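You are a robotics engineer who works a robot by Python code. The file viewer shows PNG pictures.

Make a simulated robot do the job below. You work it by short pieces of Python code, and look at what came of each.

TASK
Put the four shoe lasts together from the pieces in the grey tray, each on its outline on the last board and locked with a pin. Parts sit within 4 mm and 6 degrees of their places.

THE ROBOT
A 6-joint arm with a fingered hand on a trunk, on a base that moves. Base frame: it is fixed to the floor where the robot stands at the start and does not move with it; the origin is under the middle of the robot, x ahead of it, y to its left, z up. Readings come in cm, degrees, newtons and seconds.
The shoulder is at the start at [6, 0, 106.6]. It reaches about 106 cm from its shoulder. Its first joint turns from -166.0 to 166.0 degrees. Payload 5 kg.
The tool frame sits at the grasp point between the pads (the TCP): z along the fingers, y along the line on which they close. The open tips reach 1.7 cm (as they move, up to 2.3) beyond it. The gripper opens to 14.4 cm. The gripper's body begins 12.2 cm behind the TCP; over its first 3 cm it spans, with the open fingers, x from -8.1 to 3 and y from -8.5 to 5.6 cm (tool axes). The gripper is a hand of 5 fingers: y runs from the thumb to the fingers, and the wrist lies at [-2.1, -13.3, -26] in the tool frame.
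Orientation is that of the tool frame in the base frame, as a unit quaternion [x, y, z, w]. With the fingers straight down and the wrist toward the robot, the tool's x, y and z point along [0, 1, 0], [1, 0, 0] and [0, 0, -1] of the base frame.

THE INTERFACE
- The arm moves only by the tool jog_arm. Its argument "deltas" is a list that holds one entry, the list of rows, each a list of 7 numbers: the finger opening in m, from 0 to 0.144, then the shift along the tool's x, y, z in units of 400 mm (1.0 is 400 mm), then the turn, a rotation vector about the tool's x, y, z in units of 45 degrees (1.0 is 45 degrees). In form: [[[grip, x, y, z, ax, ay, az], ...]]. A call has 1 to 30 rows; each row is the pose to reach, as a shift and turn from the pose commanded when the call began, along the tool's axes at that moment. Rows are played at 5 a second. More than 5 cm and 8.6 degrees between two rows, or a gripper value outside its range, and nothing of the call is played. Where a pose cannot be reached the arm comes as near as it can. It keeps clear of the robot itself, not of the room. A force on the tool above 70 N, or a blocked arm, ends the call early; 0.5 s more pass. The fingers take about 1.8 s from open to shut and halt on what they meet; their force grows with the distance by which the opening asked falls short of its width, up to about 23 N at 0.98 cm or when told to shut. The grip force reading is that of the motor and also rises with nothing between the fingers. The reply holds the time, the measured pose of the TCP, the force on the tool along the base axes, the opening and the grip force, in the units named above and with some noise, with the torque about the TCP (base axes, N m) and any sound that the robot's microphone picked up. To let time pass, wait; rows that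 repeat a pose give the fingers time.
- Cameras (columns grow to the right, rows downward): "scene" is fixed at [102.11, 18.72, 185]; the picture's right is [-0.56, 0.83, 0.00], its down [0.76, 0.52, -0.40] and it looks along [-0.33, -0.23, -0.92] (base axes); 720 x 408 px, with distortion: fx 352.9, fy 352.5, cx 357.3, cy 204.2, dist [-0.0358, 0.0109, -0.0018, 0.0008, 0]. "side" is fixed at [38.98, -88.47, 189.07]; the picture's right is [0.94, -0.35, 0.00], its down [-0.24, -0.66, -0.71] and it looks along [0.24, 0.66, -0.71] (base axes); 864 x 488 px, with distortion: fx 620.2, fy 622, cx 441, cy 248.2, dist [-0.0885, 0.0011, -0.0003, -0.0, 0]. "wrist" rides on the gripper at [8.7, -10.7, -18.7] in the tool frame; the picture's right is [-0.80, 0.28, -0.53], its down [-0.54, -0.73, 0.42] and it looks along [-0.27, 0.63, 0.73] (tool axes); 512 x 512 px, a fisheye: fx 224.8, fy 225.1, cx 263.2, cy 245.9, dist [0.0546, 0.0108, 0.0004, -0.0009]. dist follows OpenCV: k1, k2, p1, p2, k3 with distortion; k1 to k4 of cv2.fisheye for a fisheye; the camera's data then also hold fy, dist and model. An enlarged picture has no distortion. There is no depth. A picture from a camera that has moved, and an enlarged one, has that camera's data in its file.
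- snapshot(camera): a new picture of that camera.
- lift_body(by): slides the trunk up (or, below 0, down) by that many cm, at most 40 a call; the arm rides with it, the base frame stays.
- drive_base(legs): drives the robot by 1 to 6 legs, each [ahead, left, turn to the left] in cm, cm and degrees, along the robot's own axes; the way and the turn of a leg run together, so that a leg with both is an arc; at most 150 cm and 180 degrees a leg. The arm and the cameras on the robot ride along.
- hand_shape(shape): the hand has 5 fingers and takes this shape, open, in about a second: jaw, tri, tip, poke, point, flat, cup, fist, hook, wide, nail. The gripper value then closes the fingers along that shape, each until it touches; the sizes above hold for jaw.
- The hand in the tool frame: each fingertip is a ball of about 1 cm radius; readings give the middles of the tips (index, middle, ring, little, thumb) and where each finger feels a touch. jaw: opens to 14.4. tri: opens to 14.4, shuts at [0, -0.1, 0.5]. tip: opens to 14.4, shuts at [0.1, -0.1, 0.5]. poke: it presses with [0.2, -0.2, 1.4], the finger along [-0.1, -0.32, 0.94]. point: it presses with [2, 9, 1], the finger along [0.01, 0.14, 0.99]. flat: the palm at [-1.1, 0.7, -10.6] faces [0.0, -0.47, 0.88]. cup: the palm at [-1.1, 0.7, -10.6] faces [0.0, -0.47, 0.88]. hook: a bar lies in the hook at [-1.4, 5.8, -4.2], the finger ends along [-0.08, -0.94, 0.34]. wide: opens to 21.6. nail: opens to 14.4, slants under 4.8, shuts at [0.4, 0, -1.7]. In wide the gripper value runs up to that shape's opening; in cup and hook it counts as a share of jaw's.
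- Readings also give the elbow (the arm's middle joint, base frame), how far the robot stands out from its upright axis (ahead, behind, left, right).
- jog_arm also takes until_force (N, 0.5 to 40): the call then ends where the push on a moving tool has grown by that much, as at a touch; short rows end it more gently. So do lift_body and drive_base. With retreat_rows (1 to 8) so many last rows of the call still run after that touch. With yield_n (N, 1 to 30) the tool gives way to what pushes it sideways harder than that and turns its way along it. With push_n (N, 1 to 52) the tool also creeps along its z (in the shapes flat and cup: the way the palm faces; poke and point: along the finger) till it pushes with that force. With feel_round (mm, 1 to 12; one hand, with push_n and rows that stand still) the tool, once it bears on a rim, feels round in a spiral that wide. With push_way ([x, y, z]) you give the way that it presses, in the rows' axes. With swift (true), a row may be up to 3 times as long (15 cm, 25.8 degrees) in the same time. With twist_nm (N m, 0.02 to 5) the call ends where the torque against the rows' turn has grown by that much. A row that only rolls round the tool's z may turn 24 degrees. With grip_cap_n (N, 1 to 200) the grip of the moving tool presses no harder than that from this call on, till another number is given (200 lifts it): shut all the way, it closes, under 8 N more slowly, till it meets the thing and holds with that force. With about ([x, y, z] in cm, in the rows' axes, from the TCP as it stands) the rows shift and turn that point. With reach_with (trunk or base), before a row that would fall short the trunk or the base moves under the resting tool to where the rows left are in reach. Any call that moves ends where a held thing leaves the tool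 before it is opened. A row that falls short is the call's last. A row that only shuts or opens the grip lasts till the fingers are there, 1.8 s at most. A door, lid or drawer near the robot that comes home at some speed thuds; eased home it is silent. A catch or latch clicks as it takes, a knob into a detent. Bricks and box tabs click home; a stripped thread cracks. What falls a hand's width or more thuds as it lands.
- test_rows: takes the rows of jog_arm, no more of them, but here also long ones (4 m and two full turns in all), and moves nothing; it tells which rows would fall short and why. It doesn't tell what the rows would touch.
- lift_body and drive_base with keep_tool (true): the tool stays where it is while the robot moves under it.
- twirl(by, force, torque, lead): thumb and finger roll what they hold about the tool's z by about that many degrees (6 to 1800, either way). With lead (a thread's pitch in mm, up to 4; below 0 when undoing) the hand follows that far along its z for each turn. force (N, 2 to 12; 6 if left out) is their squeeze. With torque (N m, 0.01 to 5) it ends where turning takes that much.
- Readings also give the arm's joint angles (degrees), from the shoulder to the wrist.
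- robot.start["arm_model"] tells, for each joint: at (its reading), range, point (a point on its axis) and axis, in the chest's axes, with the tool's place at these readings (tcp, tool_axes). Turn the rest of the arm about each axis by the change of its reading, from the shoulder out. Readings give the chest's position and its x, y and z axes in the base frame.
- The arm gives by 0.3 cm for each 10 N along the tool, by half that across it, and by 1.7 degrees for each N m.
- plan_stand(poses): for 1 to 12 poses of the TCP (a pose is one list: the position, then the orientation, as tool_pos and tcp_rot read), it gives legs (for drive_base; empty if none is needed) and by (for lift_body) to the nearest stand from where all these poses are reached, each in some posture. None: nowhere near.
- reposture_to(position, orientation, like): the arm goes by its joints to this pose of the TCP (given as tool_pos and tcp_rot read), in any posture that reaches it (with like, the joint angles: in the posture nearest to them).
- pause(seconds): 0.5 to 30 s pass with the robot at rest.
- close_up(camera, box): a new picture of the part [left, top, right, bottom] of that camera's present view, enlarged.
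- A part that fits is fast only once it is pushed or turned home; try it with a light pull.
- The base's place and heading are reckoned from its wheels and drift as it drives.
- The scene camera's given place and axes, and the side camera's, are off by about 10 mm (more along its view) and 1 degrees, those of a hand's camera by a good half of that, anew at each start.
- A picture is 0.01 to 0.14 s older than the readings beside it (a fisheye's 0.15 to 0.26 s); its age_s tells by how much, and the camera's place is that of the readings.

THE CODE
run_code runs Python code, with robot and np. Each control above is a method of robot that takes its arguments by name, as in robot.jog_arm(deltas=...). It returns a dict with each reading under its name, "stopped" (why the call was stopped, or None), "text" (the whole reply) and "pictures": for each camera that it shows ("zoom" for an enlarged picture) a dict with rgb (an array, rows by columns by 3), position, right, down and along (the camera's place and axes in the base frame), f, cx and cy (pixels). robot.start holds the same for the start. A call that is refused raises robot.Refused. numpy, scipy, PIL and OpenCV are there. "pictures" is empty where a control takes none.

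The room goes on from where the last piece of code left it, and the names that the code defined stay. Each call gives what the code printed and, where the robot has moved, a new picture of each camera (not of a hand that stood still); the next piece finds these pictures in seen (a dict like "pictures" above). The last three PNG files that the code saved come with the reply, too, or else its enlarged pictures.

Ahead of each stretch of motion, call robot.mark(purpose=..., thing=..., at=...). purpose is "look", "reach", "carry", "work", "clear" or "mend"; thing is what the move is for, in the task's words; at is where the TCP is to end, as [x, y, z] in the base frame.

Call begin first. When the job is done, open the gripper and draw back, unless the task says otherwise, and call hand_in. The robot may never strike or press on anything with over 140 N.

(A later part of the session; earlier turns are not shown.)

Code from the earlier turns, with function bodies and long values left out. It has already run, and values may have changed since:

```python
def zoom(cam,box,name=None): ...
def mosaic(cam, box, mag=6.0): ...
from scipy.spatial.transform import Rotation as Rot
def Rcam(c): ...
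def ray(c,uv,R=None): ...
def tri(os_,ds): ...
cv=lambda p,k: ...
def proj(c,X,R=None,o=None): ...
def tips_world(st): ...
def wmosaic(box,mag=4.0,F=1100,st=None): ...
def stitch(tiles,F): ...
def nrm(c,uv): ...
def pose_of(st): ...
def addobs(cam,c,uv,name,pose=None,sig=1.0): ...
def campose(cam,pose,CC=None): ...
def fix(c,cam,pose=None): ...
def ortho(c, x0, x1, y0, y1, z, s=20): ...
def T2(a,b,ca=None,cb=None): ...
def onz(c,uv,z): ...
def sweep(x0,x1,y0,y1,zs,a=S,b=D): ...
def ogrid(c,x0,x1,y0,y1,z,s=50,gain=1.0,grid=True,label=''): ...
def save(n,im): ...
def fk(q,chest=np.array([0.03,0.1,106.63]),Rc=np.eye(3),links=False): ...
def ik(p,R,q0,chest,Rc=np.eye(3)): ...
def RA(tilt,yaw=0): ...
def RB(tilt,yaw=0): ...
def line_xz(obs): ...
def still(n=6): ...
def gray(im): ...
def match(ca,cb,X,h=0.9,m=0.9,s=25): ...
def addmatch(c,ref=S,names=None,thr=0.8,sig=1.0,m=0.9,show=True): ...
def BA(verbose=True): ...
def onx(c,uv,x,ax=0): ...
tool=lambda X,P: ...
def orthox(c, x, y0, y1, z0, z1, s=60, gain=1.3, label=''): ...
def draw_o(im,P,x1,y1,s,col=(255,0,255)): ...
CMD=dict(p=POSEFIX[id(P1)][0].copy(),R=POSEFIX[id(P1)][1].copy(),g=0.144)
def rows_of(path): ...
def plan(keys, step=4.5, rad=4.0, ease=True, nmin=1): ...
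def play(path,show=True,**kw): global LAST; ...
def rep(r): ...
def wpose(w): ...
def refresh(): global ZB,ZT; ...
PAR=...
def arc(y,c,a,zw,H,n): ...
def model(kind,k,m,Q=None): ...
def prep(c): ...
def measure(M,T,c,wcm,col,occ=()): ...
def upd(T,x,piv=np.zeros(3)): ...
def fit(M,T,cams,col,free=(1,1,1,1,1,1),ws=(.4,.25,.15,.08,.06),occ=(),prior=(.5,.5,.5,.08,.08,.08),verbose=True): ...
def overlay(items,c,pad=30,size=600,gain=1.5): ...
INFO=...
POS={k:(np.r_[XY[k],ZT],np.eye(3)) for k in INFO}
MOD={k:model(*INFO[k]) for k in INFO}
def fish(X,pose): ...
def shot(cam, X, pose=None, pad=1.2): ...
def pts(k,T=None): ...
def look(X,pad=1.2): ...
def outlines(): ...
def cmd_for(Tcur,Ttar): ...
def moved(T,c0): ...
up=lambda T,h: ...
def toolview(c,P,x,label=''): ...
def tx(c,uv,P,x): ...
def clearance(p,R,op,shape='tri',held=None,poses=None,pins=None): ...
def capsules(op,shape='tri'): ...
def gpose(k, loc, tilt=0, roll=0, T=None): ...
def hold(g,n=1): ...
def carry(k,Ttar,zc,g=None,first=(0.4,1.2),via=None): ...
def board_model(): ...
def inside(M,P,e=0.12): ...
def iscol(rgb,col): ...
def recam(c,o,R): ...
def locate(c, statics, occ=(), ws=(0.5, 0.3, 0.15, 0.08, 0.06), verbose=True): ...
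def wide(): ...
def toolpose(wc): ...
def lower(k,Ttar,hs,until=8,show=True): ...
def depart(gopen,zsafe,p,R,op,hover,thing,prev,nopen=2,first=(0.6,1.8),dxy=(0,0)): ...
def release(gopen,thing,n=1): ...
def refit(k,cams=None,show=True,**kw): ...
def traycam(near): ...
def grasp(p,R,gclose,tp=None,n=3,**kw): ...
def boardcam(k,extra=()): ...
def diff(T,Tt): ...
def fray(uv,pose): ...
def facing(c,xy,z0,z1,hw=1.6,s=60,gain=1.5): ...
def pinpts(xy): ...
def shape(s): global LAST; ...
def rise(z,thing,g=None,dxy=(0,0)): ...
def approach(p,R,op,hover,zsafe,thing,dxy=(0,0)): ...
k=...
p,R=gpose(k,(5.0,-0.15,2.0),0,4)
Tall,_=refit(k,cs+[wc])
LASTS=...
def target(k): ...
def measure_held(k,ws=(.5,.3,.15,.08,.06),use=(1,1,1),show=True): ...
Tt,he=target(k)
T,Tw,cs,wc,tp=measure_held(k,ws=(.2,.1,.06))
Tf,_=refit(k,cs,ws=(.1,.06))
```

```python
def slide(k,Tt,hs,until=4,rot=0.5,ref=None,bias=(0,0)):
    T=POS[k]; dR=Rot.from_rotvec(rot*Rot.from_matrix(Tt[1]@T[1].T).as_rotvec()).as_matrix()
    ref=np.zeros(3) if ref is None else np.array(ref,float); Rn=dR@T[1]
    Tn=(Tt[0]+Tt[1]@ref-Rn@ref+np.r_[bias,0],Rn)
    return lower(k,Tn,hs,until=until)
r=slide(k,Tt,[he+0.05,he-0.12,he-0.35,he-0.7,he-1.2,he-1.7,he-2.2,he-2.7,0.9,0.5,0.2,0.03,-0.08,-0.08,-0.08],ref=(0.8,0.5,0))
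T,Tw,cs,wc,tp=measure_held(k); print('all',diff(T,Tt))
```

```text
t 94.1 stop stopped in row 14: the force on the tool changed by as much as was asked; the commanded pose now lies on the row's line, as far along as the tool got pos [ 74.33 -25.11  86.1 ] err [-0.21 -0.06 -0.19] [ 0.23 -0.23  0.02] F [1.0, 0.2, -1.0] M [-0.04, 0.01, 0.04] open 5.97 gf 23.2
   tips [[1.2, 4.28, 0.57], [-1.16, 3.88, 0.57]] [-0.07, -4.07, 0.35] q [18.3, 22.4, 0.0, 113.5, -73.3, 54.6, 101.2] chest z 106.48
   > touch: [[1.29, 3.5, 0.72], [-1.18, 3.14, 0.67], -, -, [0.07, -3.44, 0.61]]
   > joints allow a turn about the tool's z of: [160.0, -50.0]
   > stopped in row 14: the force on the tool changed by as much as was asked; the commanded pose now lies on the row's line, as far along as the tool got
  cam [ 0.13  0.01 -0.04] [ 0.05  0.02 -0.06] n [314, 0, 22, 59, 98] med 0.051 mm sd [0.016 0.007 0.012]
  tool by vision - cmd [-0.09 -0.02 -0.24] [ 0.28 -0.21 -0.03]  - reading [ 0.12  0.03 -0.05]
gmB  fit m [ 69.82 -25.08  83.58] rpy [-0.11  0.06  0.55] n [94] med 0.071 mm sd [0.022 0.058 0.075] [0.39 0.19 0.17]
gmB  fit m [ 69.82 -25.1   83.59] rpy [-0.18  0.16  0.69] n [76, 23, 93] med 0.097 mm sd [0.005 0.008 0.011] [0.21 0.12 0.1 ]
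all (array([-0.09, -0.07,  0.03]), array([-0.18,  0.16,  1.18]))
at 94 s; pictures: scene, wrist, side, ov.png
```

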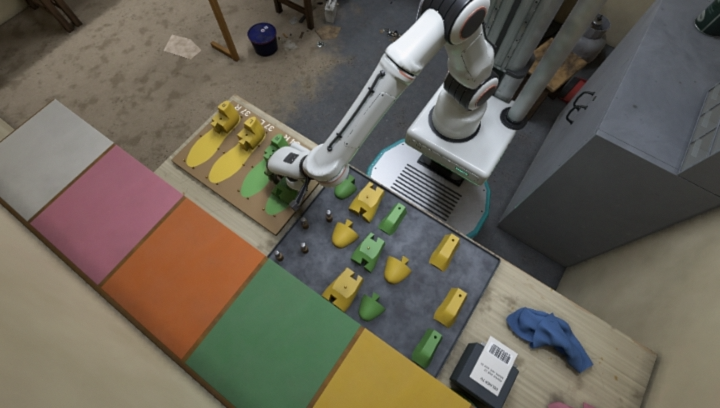

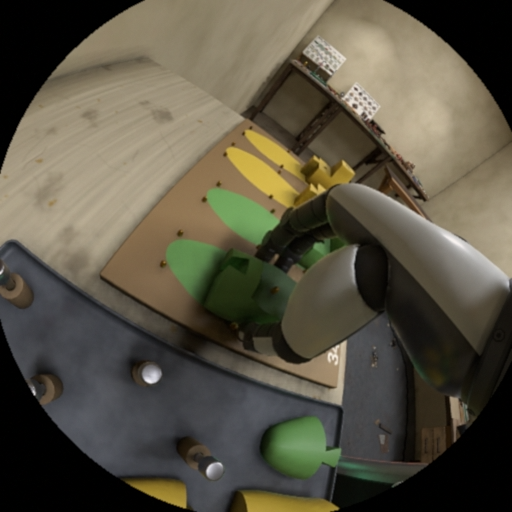

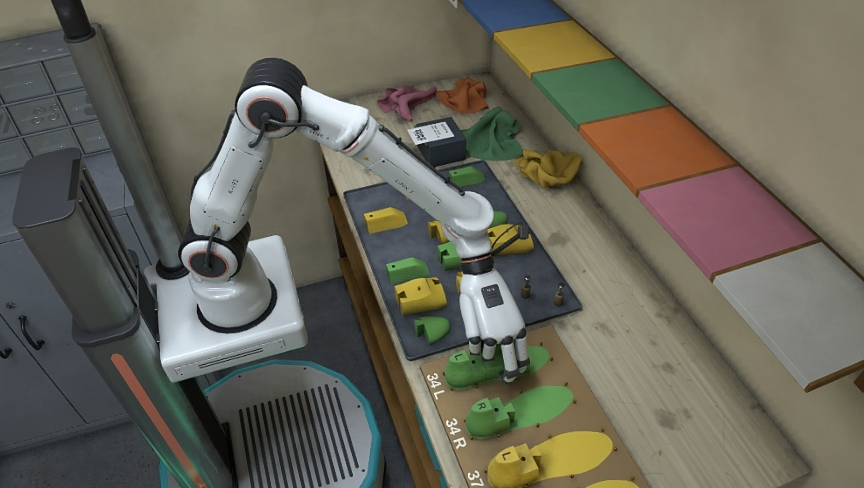

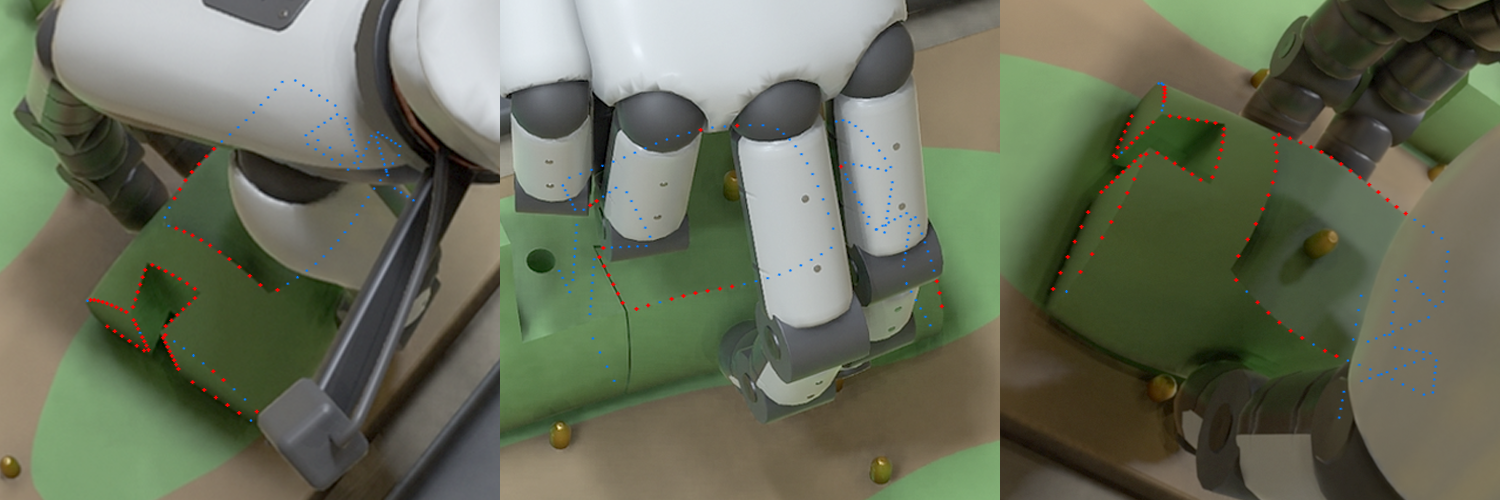

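```python
def let_go(k,gopen,thing,dyaw=0,dxy=(0,0),dz=0):
    T=POS[k]; Tn=(T[0]+np.r_[dxy,dz],Rot.from_euler('z',dyaw,degrees=True).as_matrix()@T[1]); p,R=cmd_for(T,Tn)
    robot.mark(purpose='clear',thing=thing,at=p.tolist())
    r=play(([(p,R,CMD['g'])]*2 if (dyaw or np.any(dxy) or dz) else [])+[(p,R,gopen)],show=False); POS[k]=Tn; return r
def level(T,z=None): return (np.r_[T[0][:2],T[0][2] if z is None else z],Rot.from_euler('z',Rot.from_matrix(T[1]).as_euler('xyz')[2]).as_matrix())
for z,ro in ((2.0,0),(2.0,-4),(2.2,-4),(2.0,-7)): print(z,ro,clearance(*gpose('ymB',(4.9,-.15,z),0,ro),7.6,'tri','ymB'))
let_go(k,0.072,'middle piece of last 34 L',dyaw=-0.5)
POS[k]=level(POS[k],83.56); prev=k
k='ymB'; p,R=gpose(k,(4.9,-0.15,2.05),0,-4)
r=depart(0.072,93.0,p,R,0.076,3.0,'middle piece of last 37 L','middle piece of last 34 L',nopen=0)
for j in ('ghL','gmB'): POS[j],cs=refit(j,free=(1,1,1,0,0,1))
print(diff(POS['gmB'],target('gmB')[0]))
wc,tp=traycam(p)
save('ov',np.hstack([overlay([(MOD['gmB'],POS['gmB'],'g'),(MOD['ghL'],POS['ghL'],'g')],c,size=500,pad=60) for c in cs]+[overlay([(MOD[k],POS[k],k[0])],wc,size=500,pad=120)]))
```

```text
2.0 0 {'gtB': (0.16, 'thumb')}
2.0 -4 {'gtB': (0.35, 'thumb')}
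2.2 -4 {'gtB': (0.47, 'thumb')}
2.0 -7 {'gtB': (0.53, 'thumb')}
t 99.8 stop None pos [90.05  6.54 88.12] err [-0.1  -0.1  -0.04] [ 0.24  0.12 -0.15] F [-0.8, -0.2, -0.7] M [0.0, 0.01, 0.01] open 7.49 gf 0.0
   tips [[1.28, 4.85, 0.59], [-1.16, 4.74, 0.52]] [-0.02, -4.92, 0.35] q [-11.6, 38.6, 0.0, 80.6, -58.6, 85.0, 91.0] chest z 106.58
   > joints allow a turn about the tool's z of: [70.0, -70.0]
ghL  fit h [ 68.25 -25.05  83.55] rpy [0.   0.   0.04] n [83, 82] med 0.095 mm sd [0.005 0.005 0.007] [0.   0.   0.12]
gmB  fit m [ 69.88 -25.04  83.55] rpy [0.   0.   0.08] n [143, 114] med 0.074 mm sd [0.003 0.003 0.005] [0.   0.   0.06]
(array([ 0.01,  0.01, -0.  ]), array([0.  , 0.  , 0.04]))
  cam [-0.07  0.1  -0.05] [-0.08  0.02 -0.03] n [37, 117, 49, 0, 51] med 0.085 mm sd [0.016 0.028 0.018]
  tool by vision - cmd [-0.18 -0.02 -0.07] [ 0.16  0.15 -0.19]  - reading [-0.08  0.08 -0.03]
at 100 s; pictures: scene, wrist, side, ov.png
```

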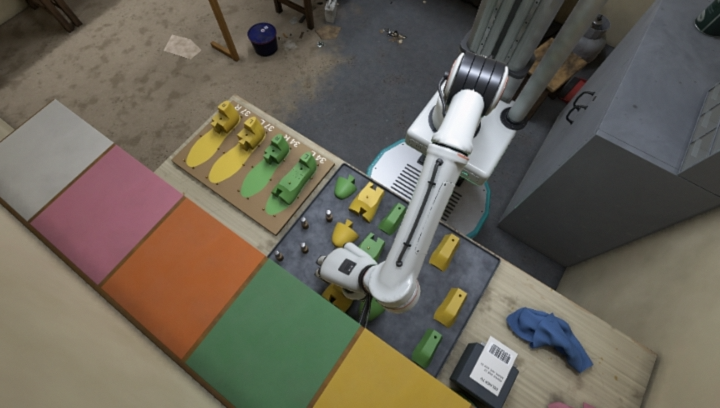

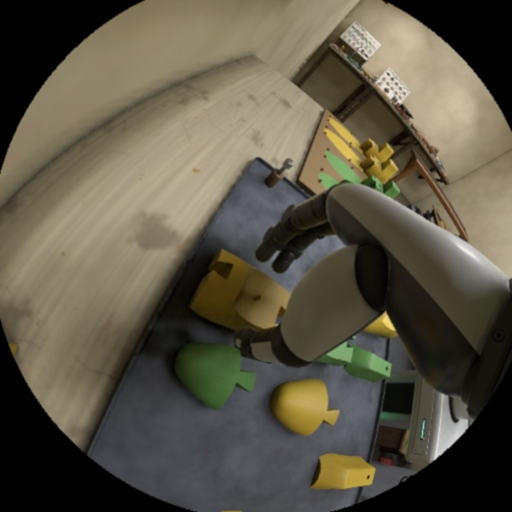

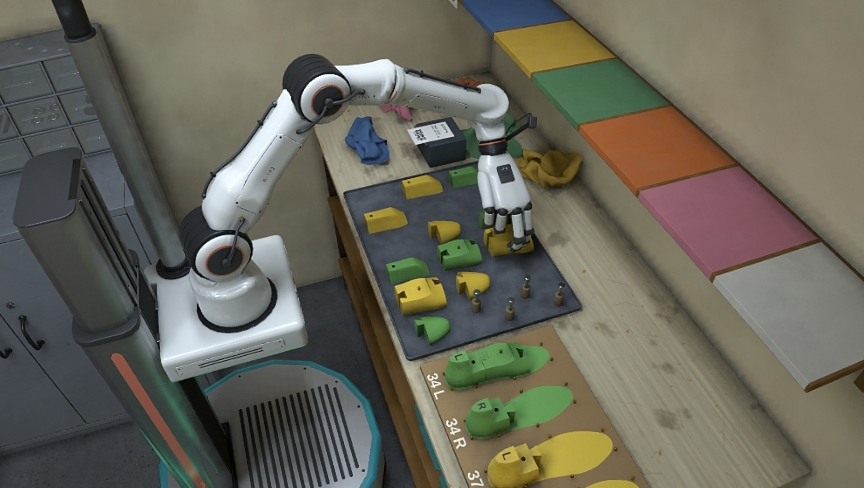

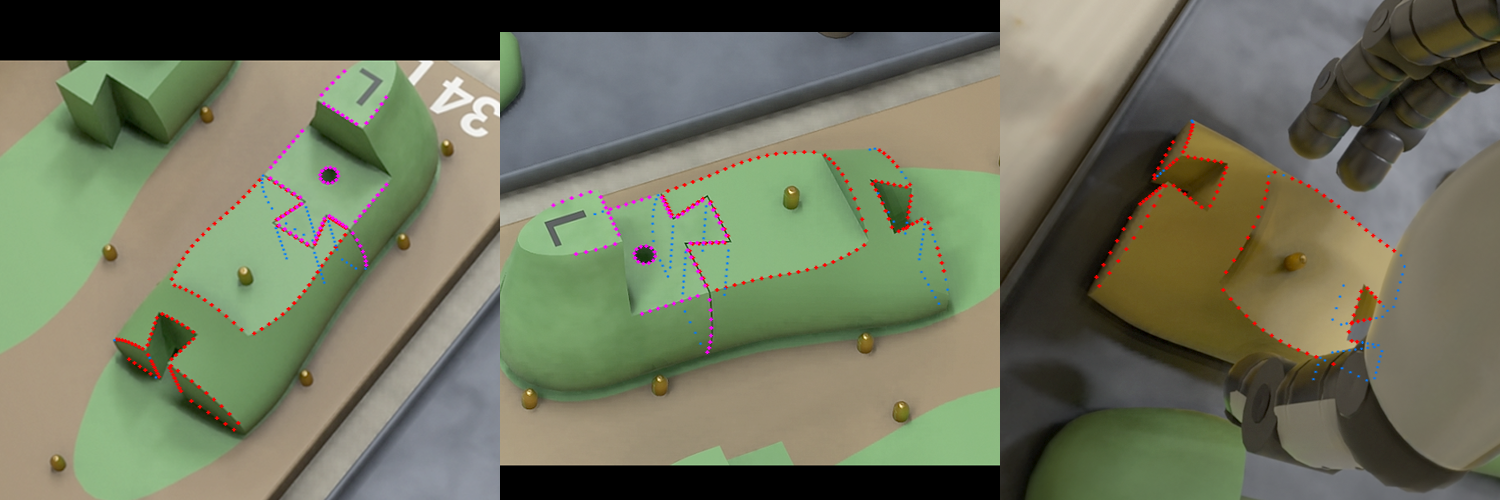

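```python
def pick_and_bring(k,p,R,gclose,tp,thing,zc,gap=0.6,minf=11,**kw):
    r=grasp(p,R,gclose,tp)
    wc,tp=traycam(p); Tw,_=refit(k,[wc]); POS[k]=Tw
    if r['grasp_force']<minf or r['stopped']:
        save('ov',overlay([(MOD[k],Tw,k[0])],wc,size=600,pad=120)); return None
    Tt,he=target(k); robot.mark(purpose='carry',thing=thing,at=cmd_for(POS[k],Tt)[0].tolist())
    r=carry(k,up(Tt,he+gap),zc,**kw)
    if r['stopped']: return None
    return report(k)
def report(k,**kw):
    Tt,he=target(k); T,Tw,cs,wc,tp=measure_held(k,**kw); Tf,_=refit(k,cs,ws=(.1,.06))
    print('all',diff(T,up(Tt,he)),'\nwrist',diff(Tw,up(Tt,he)),'\nfixed',diff(Tf,up(Tt,he))); return T,Tw,Tf
POS['yhL']=level(POS['yhL'],83.58)
out=pick_and_bring(k,p,R,0.054,tp,'middle piece of last 37 L',90.6)
```

```text
t 102.1 stop None pos [90.17  6.61 85.12] err [ 0.02 -0.03 -0.04] [ 0.24  0.12 -0.15] F [-0.2, -0.7, 0.1] M [-0.02, -0.02, -0.02] open 6.54 gf 23.0
   tips [[1.29, 4.59, 0.64], [-1.18, 4.15, 0.47]] [-0.19, -4.4, 0.39] q [-11.5, 41.0, 0.0, 81.1, -58.1, 82.0, 93.9] chest z 106.58
   > mean force: [0.16, -0.24, 0.15]
   > touch: [[1.41, 3.91, 0.67], [-1.13, 3.42, 0.57], -, -, [0.04, -3.64, 0.6]]
   > joints allow a turn about the tool's z of: [70.0, -70.0]
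  cam [ 0.05 -0.1  -0.04] [-0.13  0.14 -0.04] n [58, 75, 52, 0, 49] med 0.096 mm sd [0.014 0.022 0.019]
  tool by vision - cmd [ 0.01 -0.17 -0.04] [ 0.11  0.26 -0.2 ]  - reading [-0.01 -0.14 -0.  ]
ymB  fit m [85.22  6.64 82.68] rpy [-0.14  0.34  0.89] n [93] med 0.06 mm sd [0.018 0.044 0.073] [0.42 0.18 0.17]
t 106.8 stop None pos [ 75.31 -47.19  90.77] err [-0.05 -0.02 -0.3 ] [ 0.21 -0.31 -0.03] F [-0.1, 0.5, -2.8] M [-0.03, -0.02, 0.01] open 6.46 gf 22.7
   tips [[1.29, 4.59, 0.64], [-1.18, 4.15, 0.47]] [0.07, -4.41, 0.33] q [41.1, 36.2, 0.0, 80.7, -48.8, 53.4, 56.7] chest z 106.6
   > touch: [[1.36, 3.93, 0.66], [-1.05, 3.44, 0.57], -, -, [0.02, -3.6, 0.59]]
   > joints allow a turn about the tool's z of: [60.0, -30.0]
expected [ 70.45 -47.07  88.57]
  cam [ 0.25 -0.05 -0.12] [-0.04  0.17 -0.09] n [300, 41, 107, 1, 37, 109] med 0.094 mm sd [0.013 0.01  0.006]
  tool by vision - cmd [ 0.12 -0.08 -0.39] [ 0.17 -0.15 -0.12]  - reading [ 0.18 -0.05 -0.09]
ymB  fit m [ 70.65 -46.94  88.23] rpy [ 0.2   0.09 -0.22] n [86] med 0.04 mm sd [0.017 0.039 0.068] [0.42 0.15 0.14]
ymB  fit m [ 70.65 -46.95  88.09] rpy [-0.25 -0.15 -0.42] n [112, 20, 82] med 0.088 mm sd [0.004 0.01  0.012] [0.23 0.09 0.09]
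ymB  fit m [ 70.64 -46.93  88.09] rpy [-0.06 -0.06 -0.27] n [112, 19] med 0.063 mm sd [0.004 0.01  0.011] [0.22 0.1  0.09]
all (array([0.2 , 0.12, 0.12]), array([-0.25, -0.15, -0.24])) 
wrist (array([0.21, 0.13, 0.27]), array([ 0.2 ,  0.09, -0.04])) 
fixed (array([0.2 , 0.14, 0.12]), array([-0.06, -0.06, -0.09]))
at 107 s; pictures: scene, wrist, side, ov.png
```

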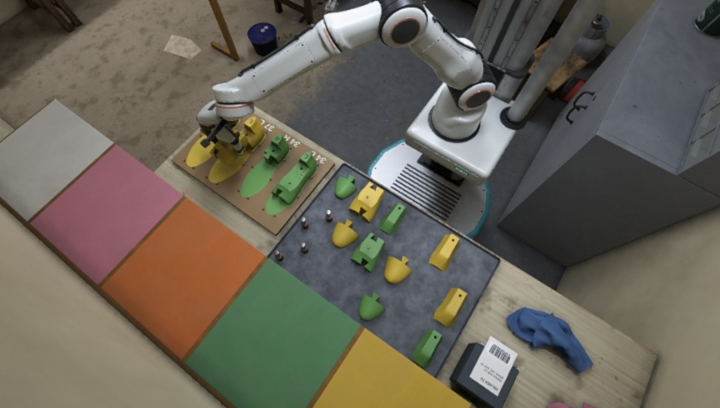

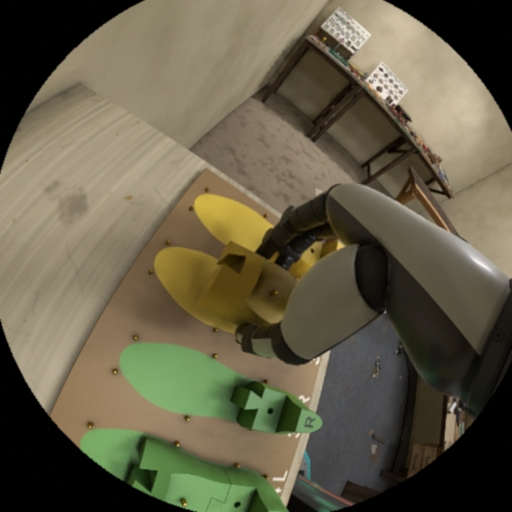

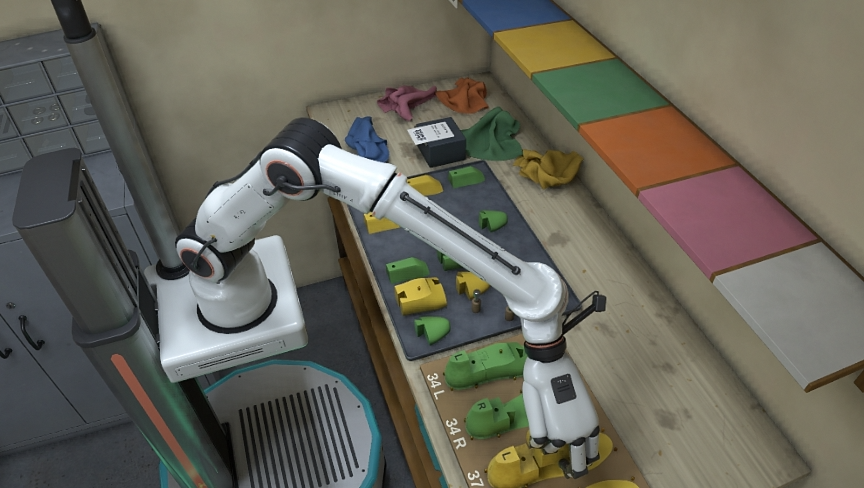

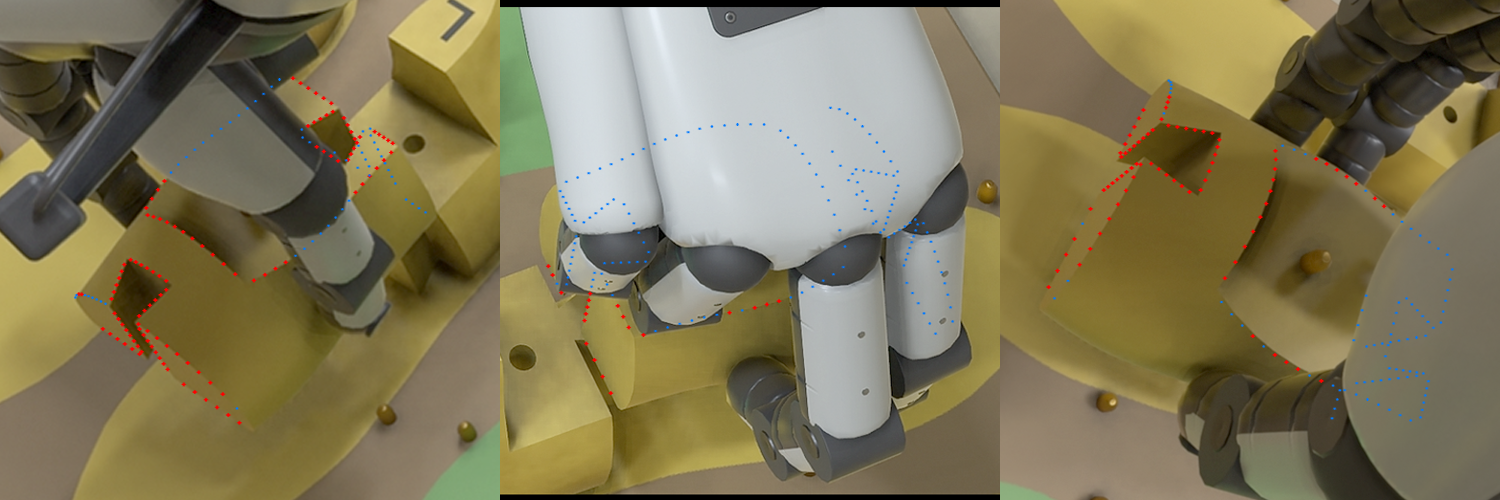

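```python
Tt,he=target(k)
r=slide(k,Tt,[he+0.17,he+0.15,he+0.15],until=None,rot=0.3,ref=(0.8,0.5,0))
out=report(k,ws=(.2,.1,.06))
```

```text
t 107.5 stop None pos [ 75.04 -47.34  90.74] err [-0.12 -0.06 -0.35] [ 0.13 -0.36 -0.1 ] F [-0.6, -0.1, -2.5] M [-0.01, -0.04, 0.01] open 6.46 gf 22.4
   tips [[1.29, 4.59, 0.64], [-1.18, 4.15, 0.47]] [0.07, -4.41, 0.33] q [41.3, 36.0, 0.0, 81.0, -48.6, 53.2, 56.6] chest z 106.59
   > touch: [[1.39, 3.92, 0.69], [-1.14, 3.34, 0.59], -, -, [0.23, -3.61, 0.62]]
   > joints allow a turn about the tool's z of: [60.0, -30.0]
  cam [0.29 0.13 0.  ] [-0.05  0.13 -0.11] n [307, 45, 107, 0, 35, 112] med 0.094 mm sd [0.014 0.01  0.006]
  tool by vision - cmd [ 0.1   0.08 -0.32] [ 0.09 -0.23 -0.22]  - reading [0.23 0.14 0.03]
ymB  fit m [ 70.44 -46.91  88.3 ] rpy [ 0.19  0.01 -0.26] n [89] med 0.036 mm sd [0.017 0.037 0.064] [0.41 0.15 0.13]
ymB  fit m [ 70.41 -46.99  88.17] rpy [-0.21 -0.13 -0.26] n [110, 18, 89] med 0.067 mm sd [0.004 0.009 0.011] [0.2  0.08 0.08]
ymB  fit m [ 70.41 -46.96  88.17] rpy [-0.01 -0.08 -0.3 ] n [108, 18] med 0.052 mm sd [0.004 0.01  0.011] [0.23 0.1  0.09]
all (array([-0.03,  0.08,  0.2 ]), array([-0.21, -0.12, -0.08])) 
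wrist (array([-0.01,  0.16,  0.33]), array([ 0.19,  0.01, -0.08])) 
fixed (array([-0.03,  0.11,  0.2 ]), array([-0.01, -0.08, -0.12]))
at 108 s; pictures: scene, wrist, side, ov.png
```

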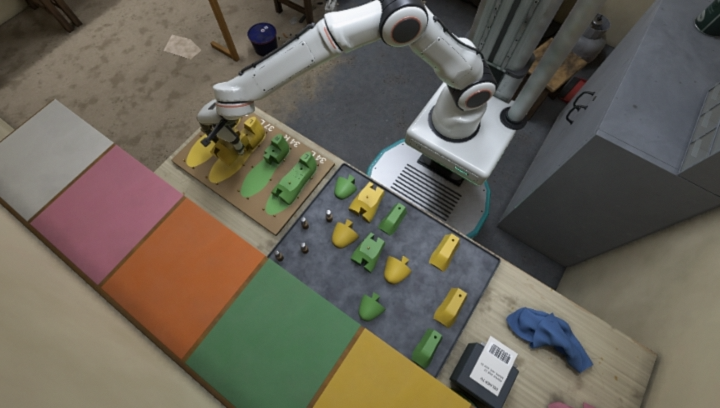

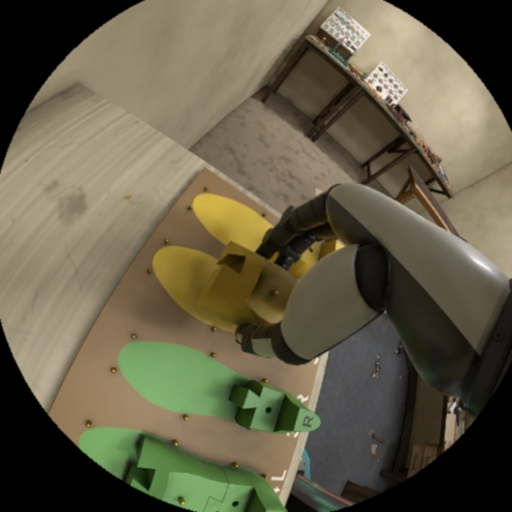

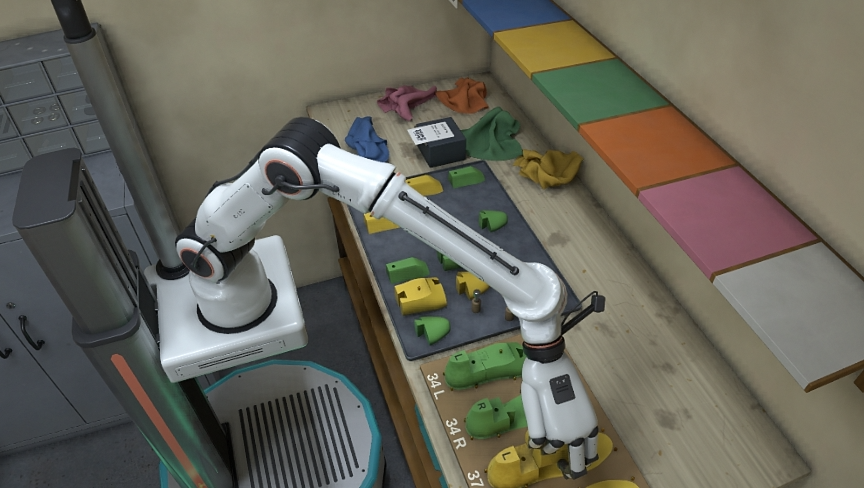

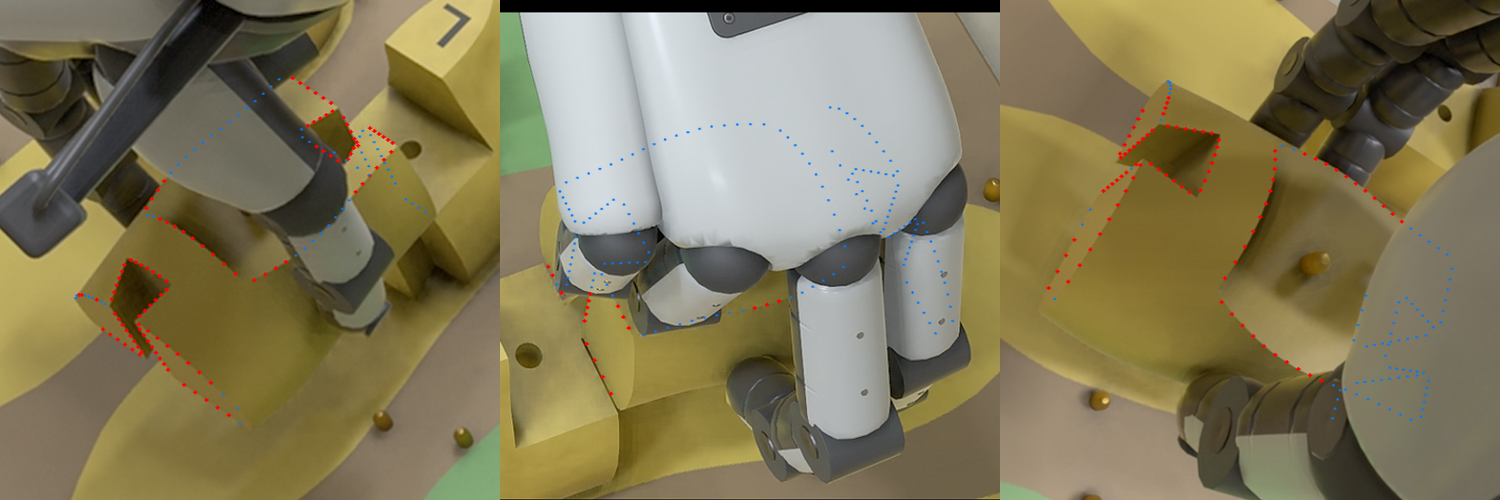

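```python
r=slide(k,Tt,[he+0.12,he+0.06,he+0.06],until=None,rot=0.0,ref=(0.8,0.5,0))
out=report(k,ws=(.2,.1,.06))
```

```text
t 108.2 stop None pos [ 75.09 -47.42  90.69] err [-0.1  -0.06 -0.26] [ 0.13 -0.25 -0.1 ] F [0.0, -0.1, -2.8] M [0.01, 0.01, -0.01] open 6.46 gf 23.0
   tips [[1.29, 4.59, 0.64], [-1.18, 4.15, 0.47]] [0.07, -4.41, 0.33] q [41.4, 36.4, 0.0, 80.6, -48.6, 53.1, 56.5] chest z 106.59
   > touch: [[1.36, 3.95, 0.7], [-1.08, 3.48, 0.49], -, -, [0.05, -3.62, 0.6]]
   > joints allow a turn about the tool's z of: [60.0, -30.0]
  cam [0.24 0.06 0.04] [-0.03  0.04 -0.11] n [303, 42, 107, 0, 38, 109] med 0.088 mm sd [0.013 0.01  0.006]
  tool by vision - cmd [ 0.1   0.01 -0.21] [ 0.11 -0.21 -0.21]  - reading [0.21 0.07 0.05]
ymB  fit m [ 70.46 -47.06  88.25] rpy [ 0.22  0.02 -0.26] n [88] med 0.036 mm sd [0.017 0.039 0.066] [0.41 0.15 0.13]
ymB  fit m [ 70.45 -47.14  88.09] rpy [-0.26 -0.13 -0.32] n [113, 20, 89] med 0.114 mm sd [0.004 0.01  0.012] [0.23 0.09 0.09]
ymB  fit m [ 70.45 -47.11  88.09] rpy [-0.   -0.05 -0.32] n [114, 20] med 0.067 mm sd [0.004 0.01  0.012] [0.22 0.1  0.09]
all (array([ 0.  , -0.07,  0.12]), array([-0.26, -0.13, -0.14])) 
wrist (array([0.01, 0.01, 0.29]), array([ 0.22,  0.02, -0.08])) 
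fixed (array([ 0.01, -0.04,  0.12]), array([-0.  , -0.05, -0.14]))
at 108 s; pictures: scene, wrist, side, ov.png
```

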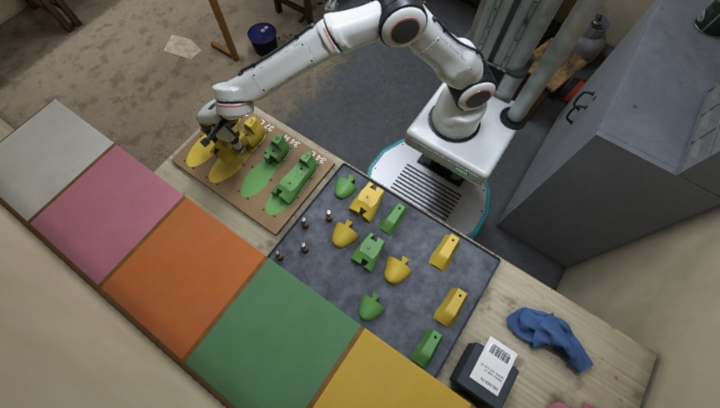

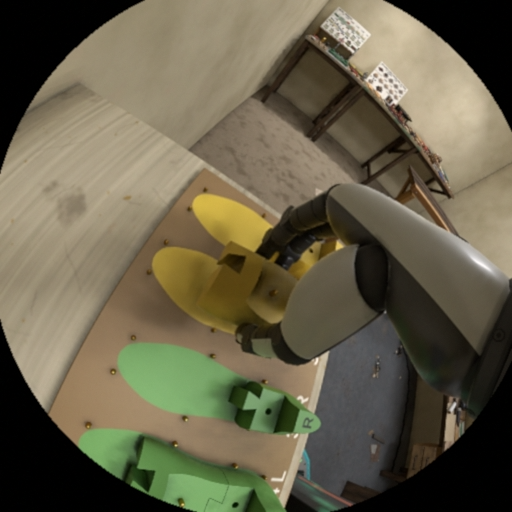

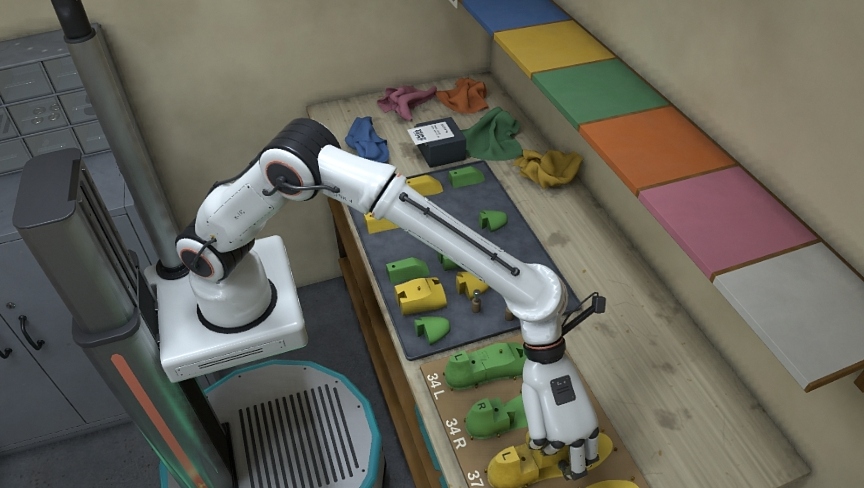

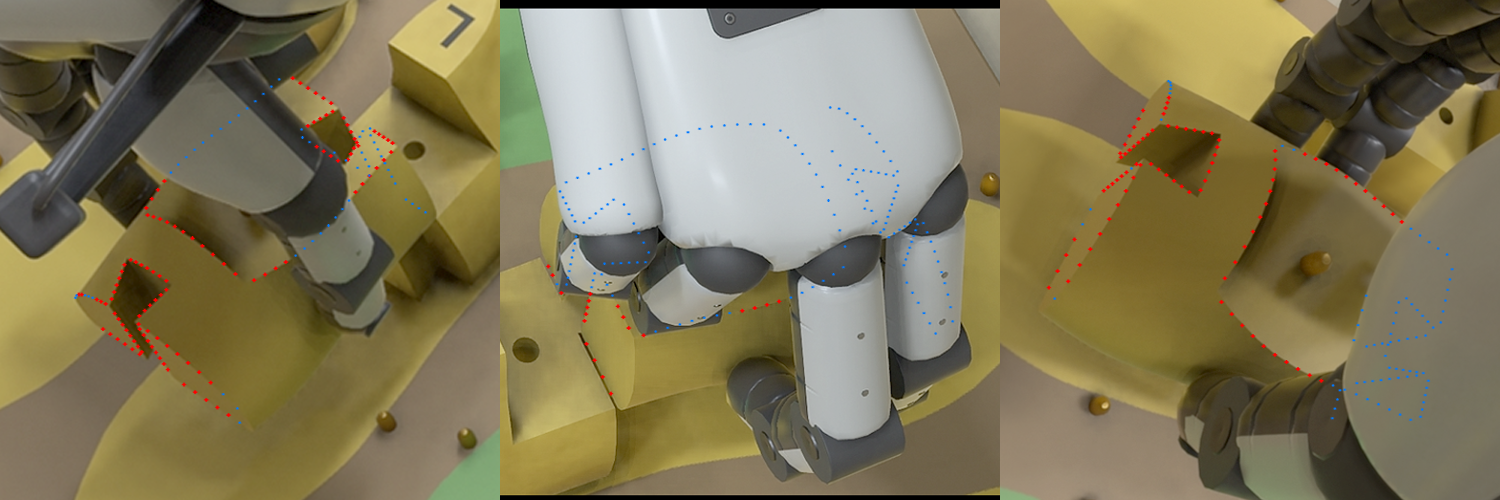

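```python
def down(k,Tt,he,dxy=(0,0),until=4,end=-0.06):
    T=POS[k]; Tn=(np.r_[T[0][:2]+dxy,Tt[0][2]],T[1]); h0=T[0][2]-Tt[0][2]
    hs=[min(h0,he+0.05),he-0.15,he-0.4,he-0.8]+list(np.arange(he-1.3,0.75,-0.5))+[0.55,0.25,0.05,end,end]
    return lower(k,Tn,hs,until=until)
r=down(k,Tt,he,(0,0.025))
T,Tw,cs,wc,tp=measure_held(k); print('all',diff(T,Tt))
```

```text
t 111.2 stop None pos [ 75.22 -47.31  86.12] err [ 0.03  0.03 -0.26] [ 0.13 -0.25 -0.1 ] F [-0.8, 0.2, -2.0] M [-0.01, -0.01, 0.01] open 6.46 gf 22.8
   tips [[1.29, 4.59, 0.64], [-1.18, 4.15, 0.47]] [0.07, -4.41, 0.33] q [41.4, 39.4, 0.0, 82.3, -50.2, 48.7, 61.8] chest z 106.6
   > touch: [[1.44, 3.87, 0.72], [-1.04, 3.38, 0.5], -, -, [0.03, -3.63, 0.62]]
   > joints allow a turn about the tool's z of: [60.0, -30.0]
  cam [ 0.16 -0.01  0.03] [ 0.02  0.14 -0.08] n [279, 4, 105, 4, 47, 44] med 0.103 mm sd [0.012 0.01  0.007]
  tool by vision - cmd [ 0.13  0.04 -0.21] [ 0.16 -0.1  -0.18]  - reading [0.1  0.01 0.05]
ymB  fit m [ 70.45 -47.06  83.7 ] rpy [0.02 0.21 0.17] n [92] med 0.06 mm sd [0.016 0.038 0.066] [0.41 0.17 0.16]
ymB  fit m [ 70.43 -47.16  83.59] rpy [-0.51  0.16  0.33] n [115, 7, 92] med 0.106 mm sd [0.005 0.013 0.019] [0.25 0.1  0.1 ]
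all (array([-0.02, -0.09,  0.01]), array([-0.51,  0.16,  0.51]))
at 111 s; pictures: scene, wrist, side, ov.png
```

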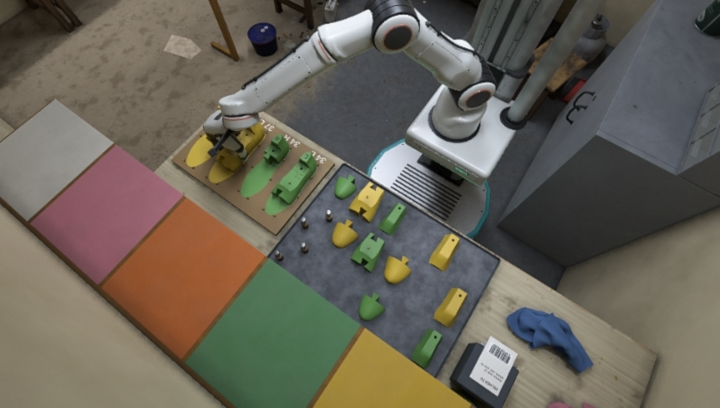

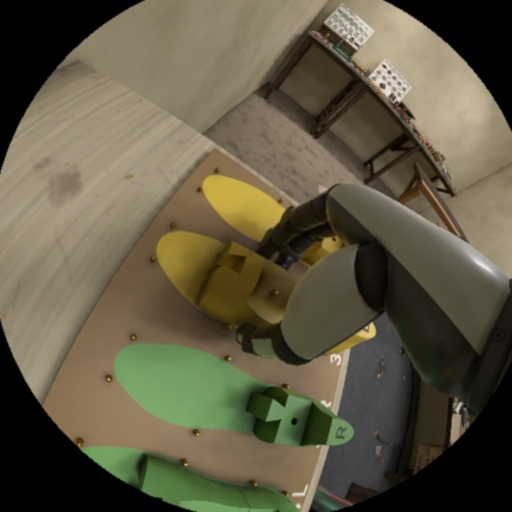

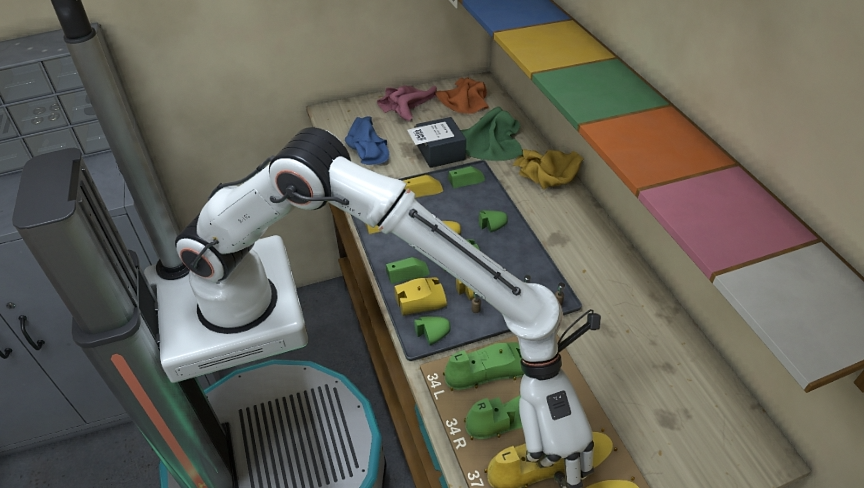

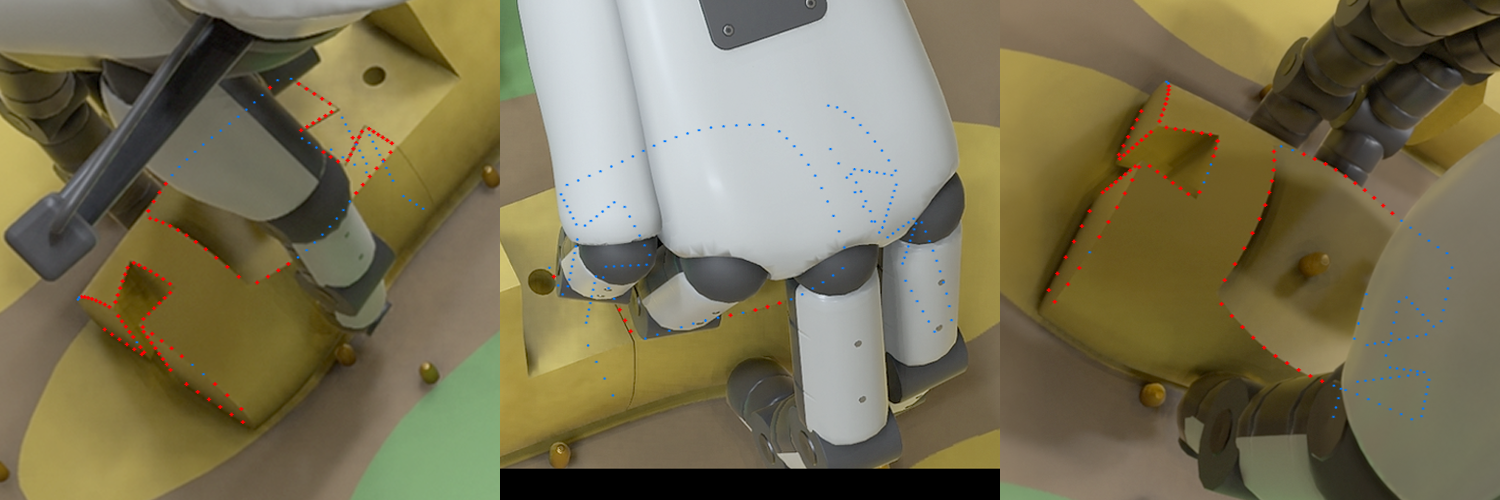

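```python
POS[k]=T
let_go(k,0.077,'middle piece of last 37 L',dyaw=-0.3,dz=-0.1)
POS[k]=level(POS[k],83.58); prev=k
k='gtB'; p,R=gpose(k,(1.95,-0.52,1.17),0,1); print(clearance(p,R,7.3,'tri',k))
r=depart(0.077,92.5,p,R,0.073,2.5,'toe piece of last 34 L','middle piece of last 37 L',nopen=0)
for j in ('yhL','ymB'): POS[j],cs=refit(j,free=(1,1,1,0,0,1))
print(diff(POS['ymB'],target('ymB')[0]))
wc,tp=traycam(p)
save('ov',np.hstack([overlay([(MOD['ymB'],POS['ymB'],'y'),(MOD['yhL'],POS['yhL'],'y')],c,size=500,pad=60) for c in cs]+[overlay([(MOD[k],POS[k],k[0])],wc,size=500,pad=160)]))
```

```text
{}
t 118.3 stop None pos [89.94 15.29 86.78] err [-0.04 -0.21  0.  ] [ 0.2  -0.23 -0.03] F [-0.8, 0.3, -0.1] M [0.01, -0.06, 0.03] open 7.4 gf 0.0
   tips [[1.28, 4.72, 0.61], [-1.21, 4.63, 0.51]] [-0.01, -4.81, 0.32] q [-21.1, 45.0, 0.0, 73.4, -64.1, 94.9, 94.9] chest z 106.55
   > joints allow a turn about the tool's z of: [50.0, -80.0]
yhL  fit h [ 68.67 -47.07  83.6 ] rpy [ 0.   0.  -0.3] n [84, 82] med 0.121 mm sd [0.005 0.005 0.007] [0.   0.   0.11]
ymB  fit m [ 70.45 -47.05  83.58] rpy [0.   0.   0.09] n [138, 122] med 0.093 mm sd [0.003 0.003 0.006] [0.   0.   0.05]
(array([ 0.03,  0.03, -0.02]), array([0.  , 0.  , 0.39]))
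  cam [0.07 0.03 0.05] [ 0.08 -0.04 -0.13] n [8, 44, 0, 39, 78] med 0.082 mm sd [0.018 0.029 0.014]
  tool by vision - cmd [ 0.03 -0.14  0.03] [ 0.28 -0.27 -0.15]  - reading [0.06 0.07 0.03]
at 118 s; pictures: scene, wrist, side, ov.png
```

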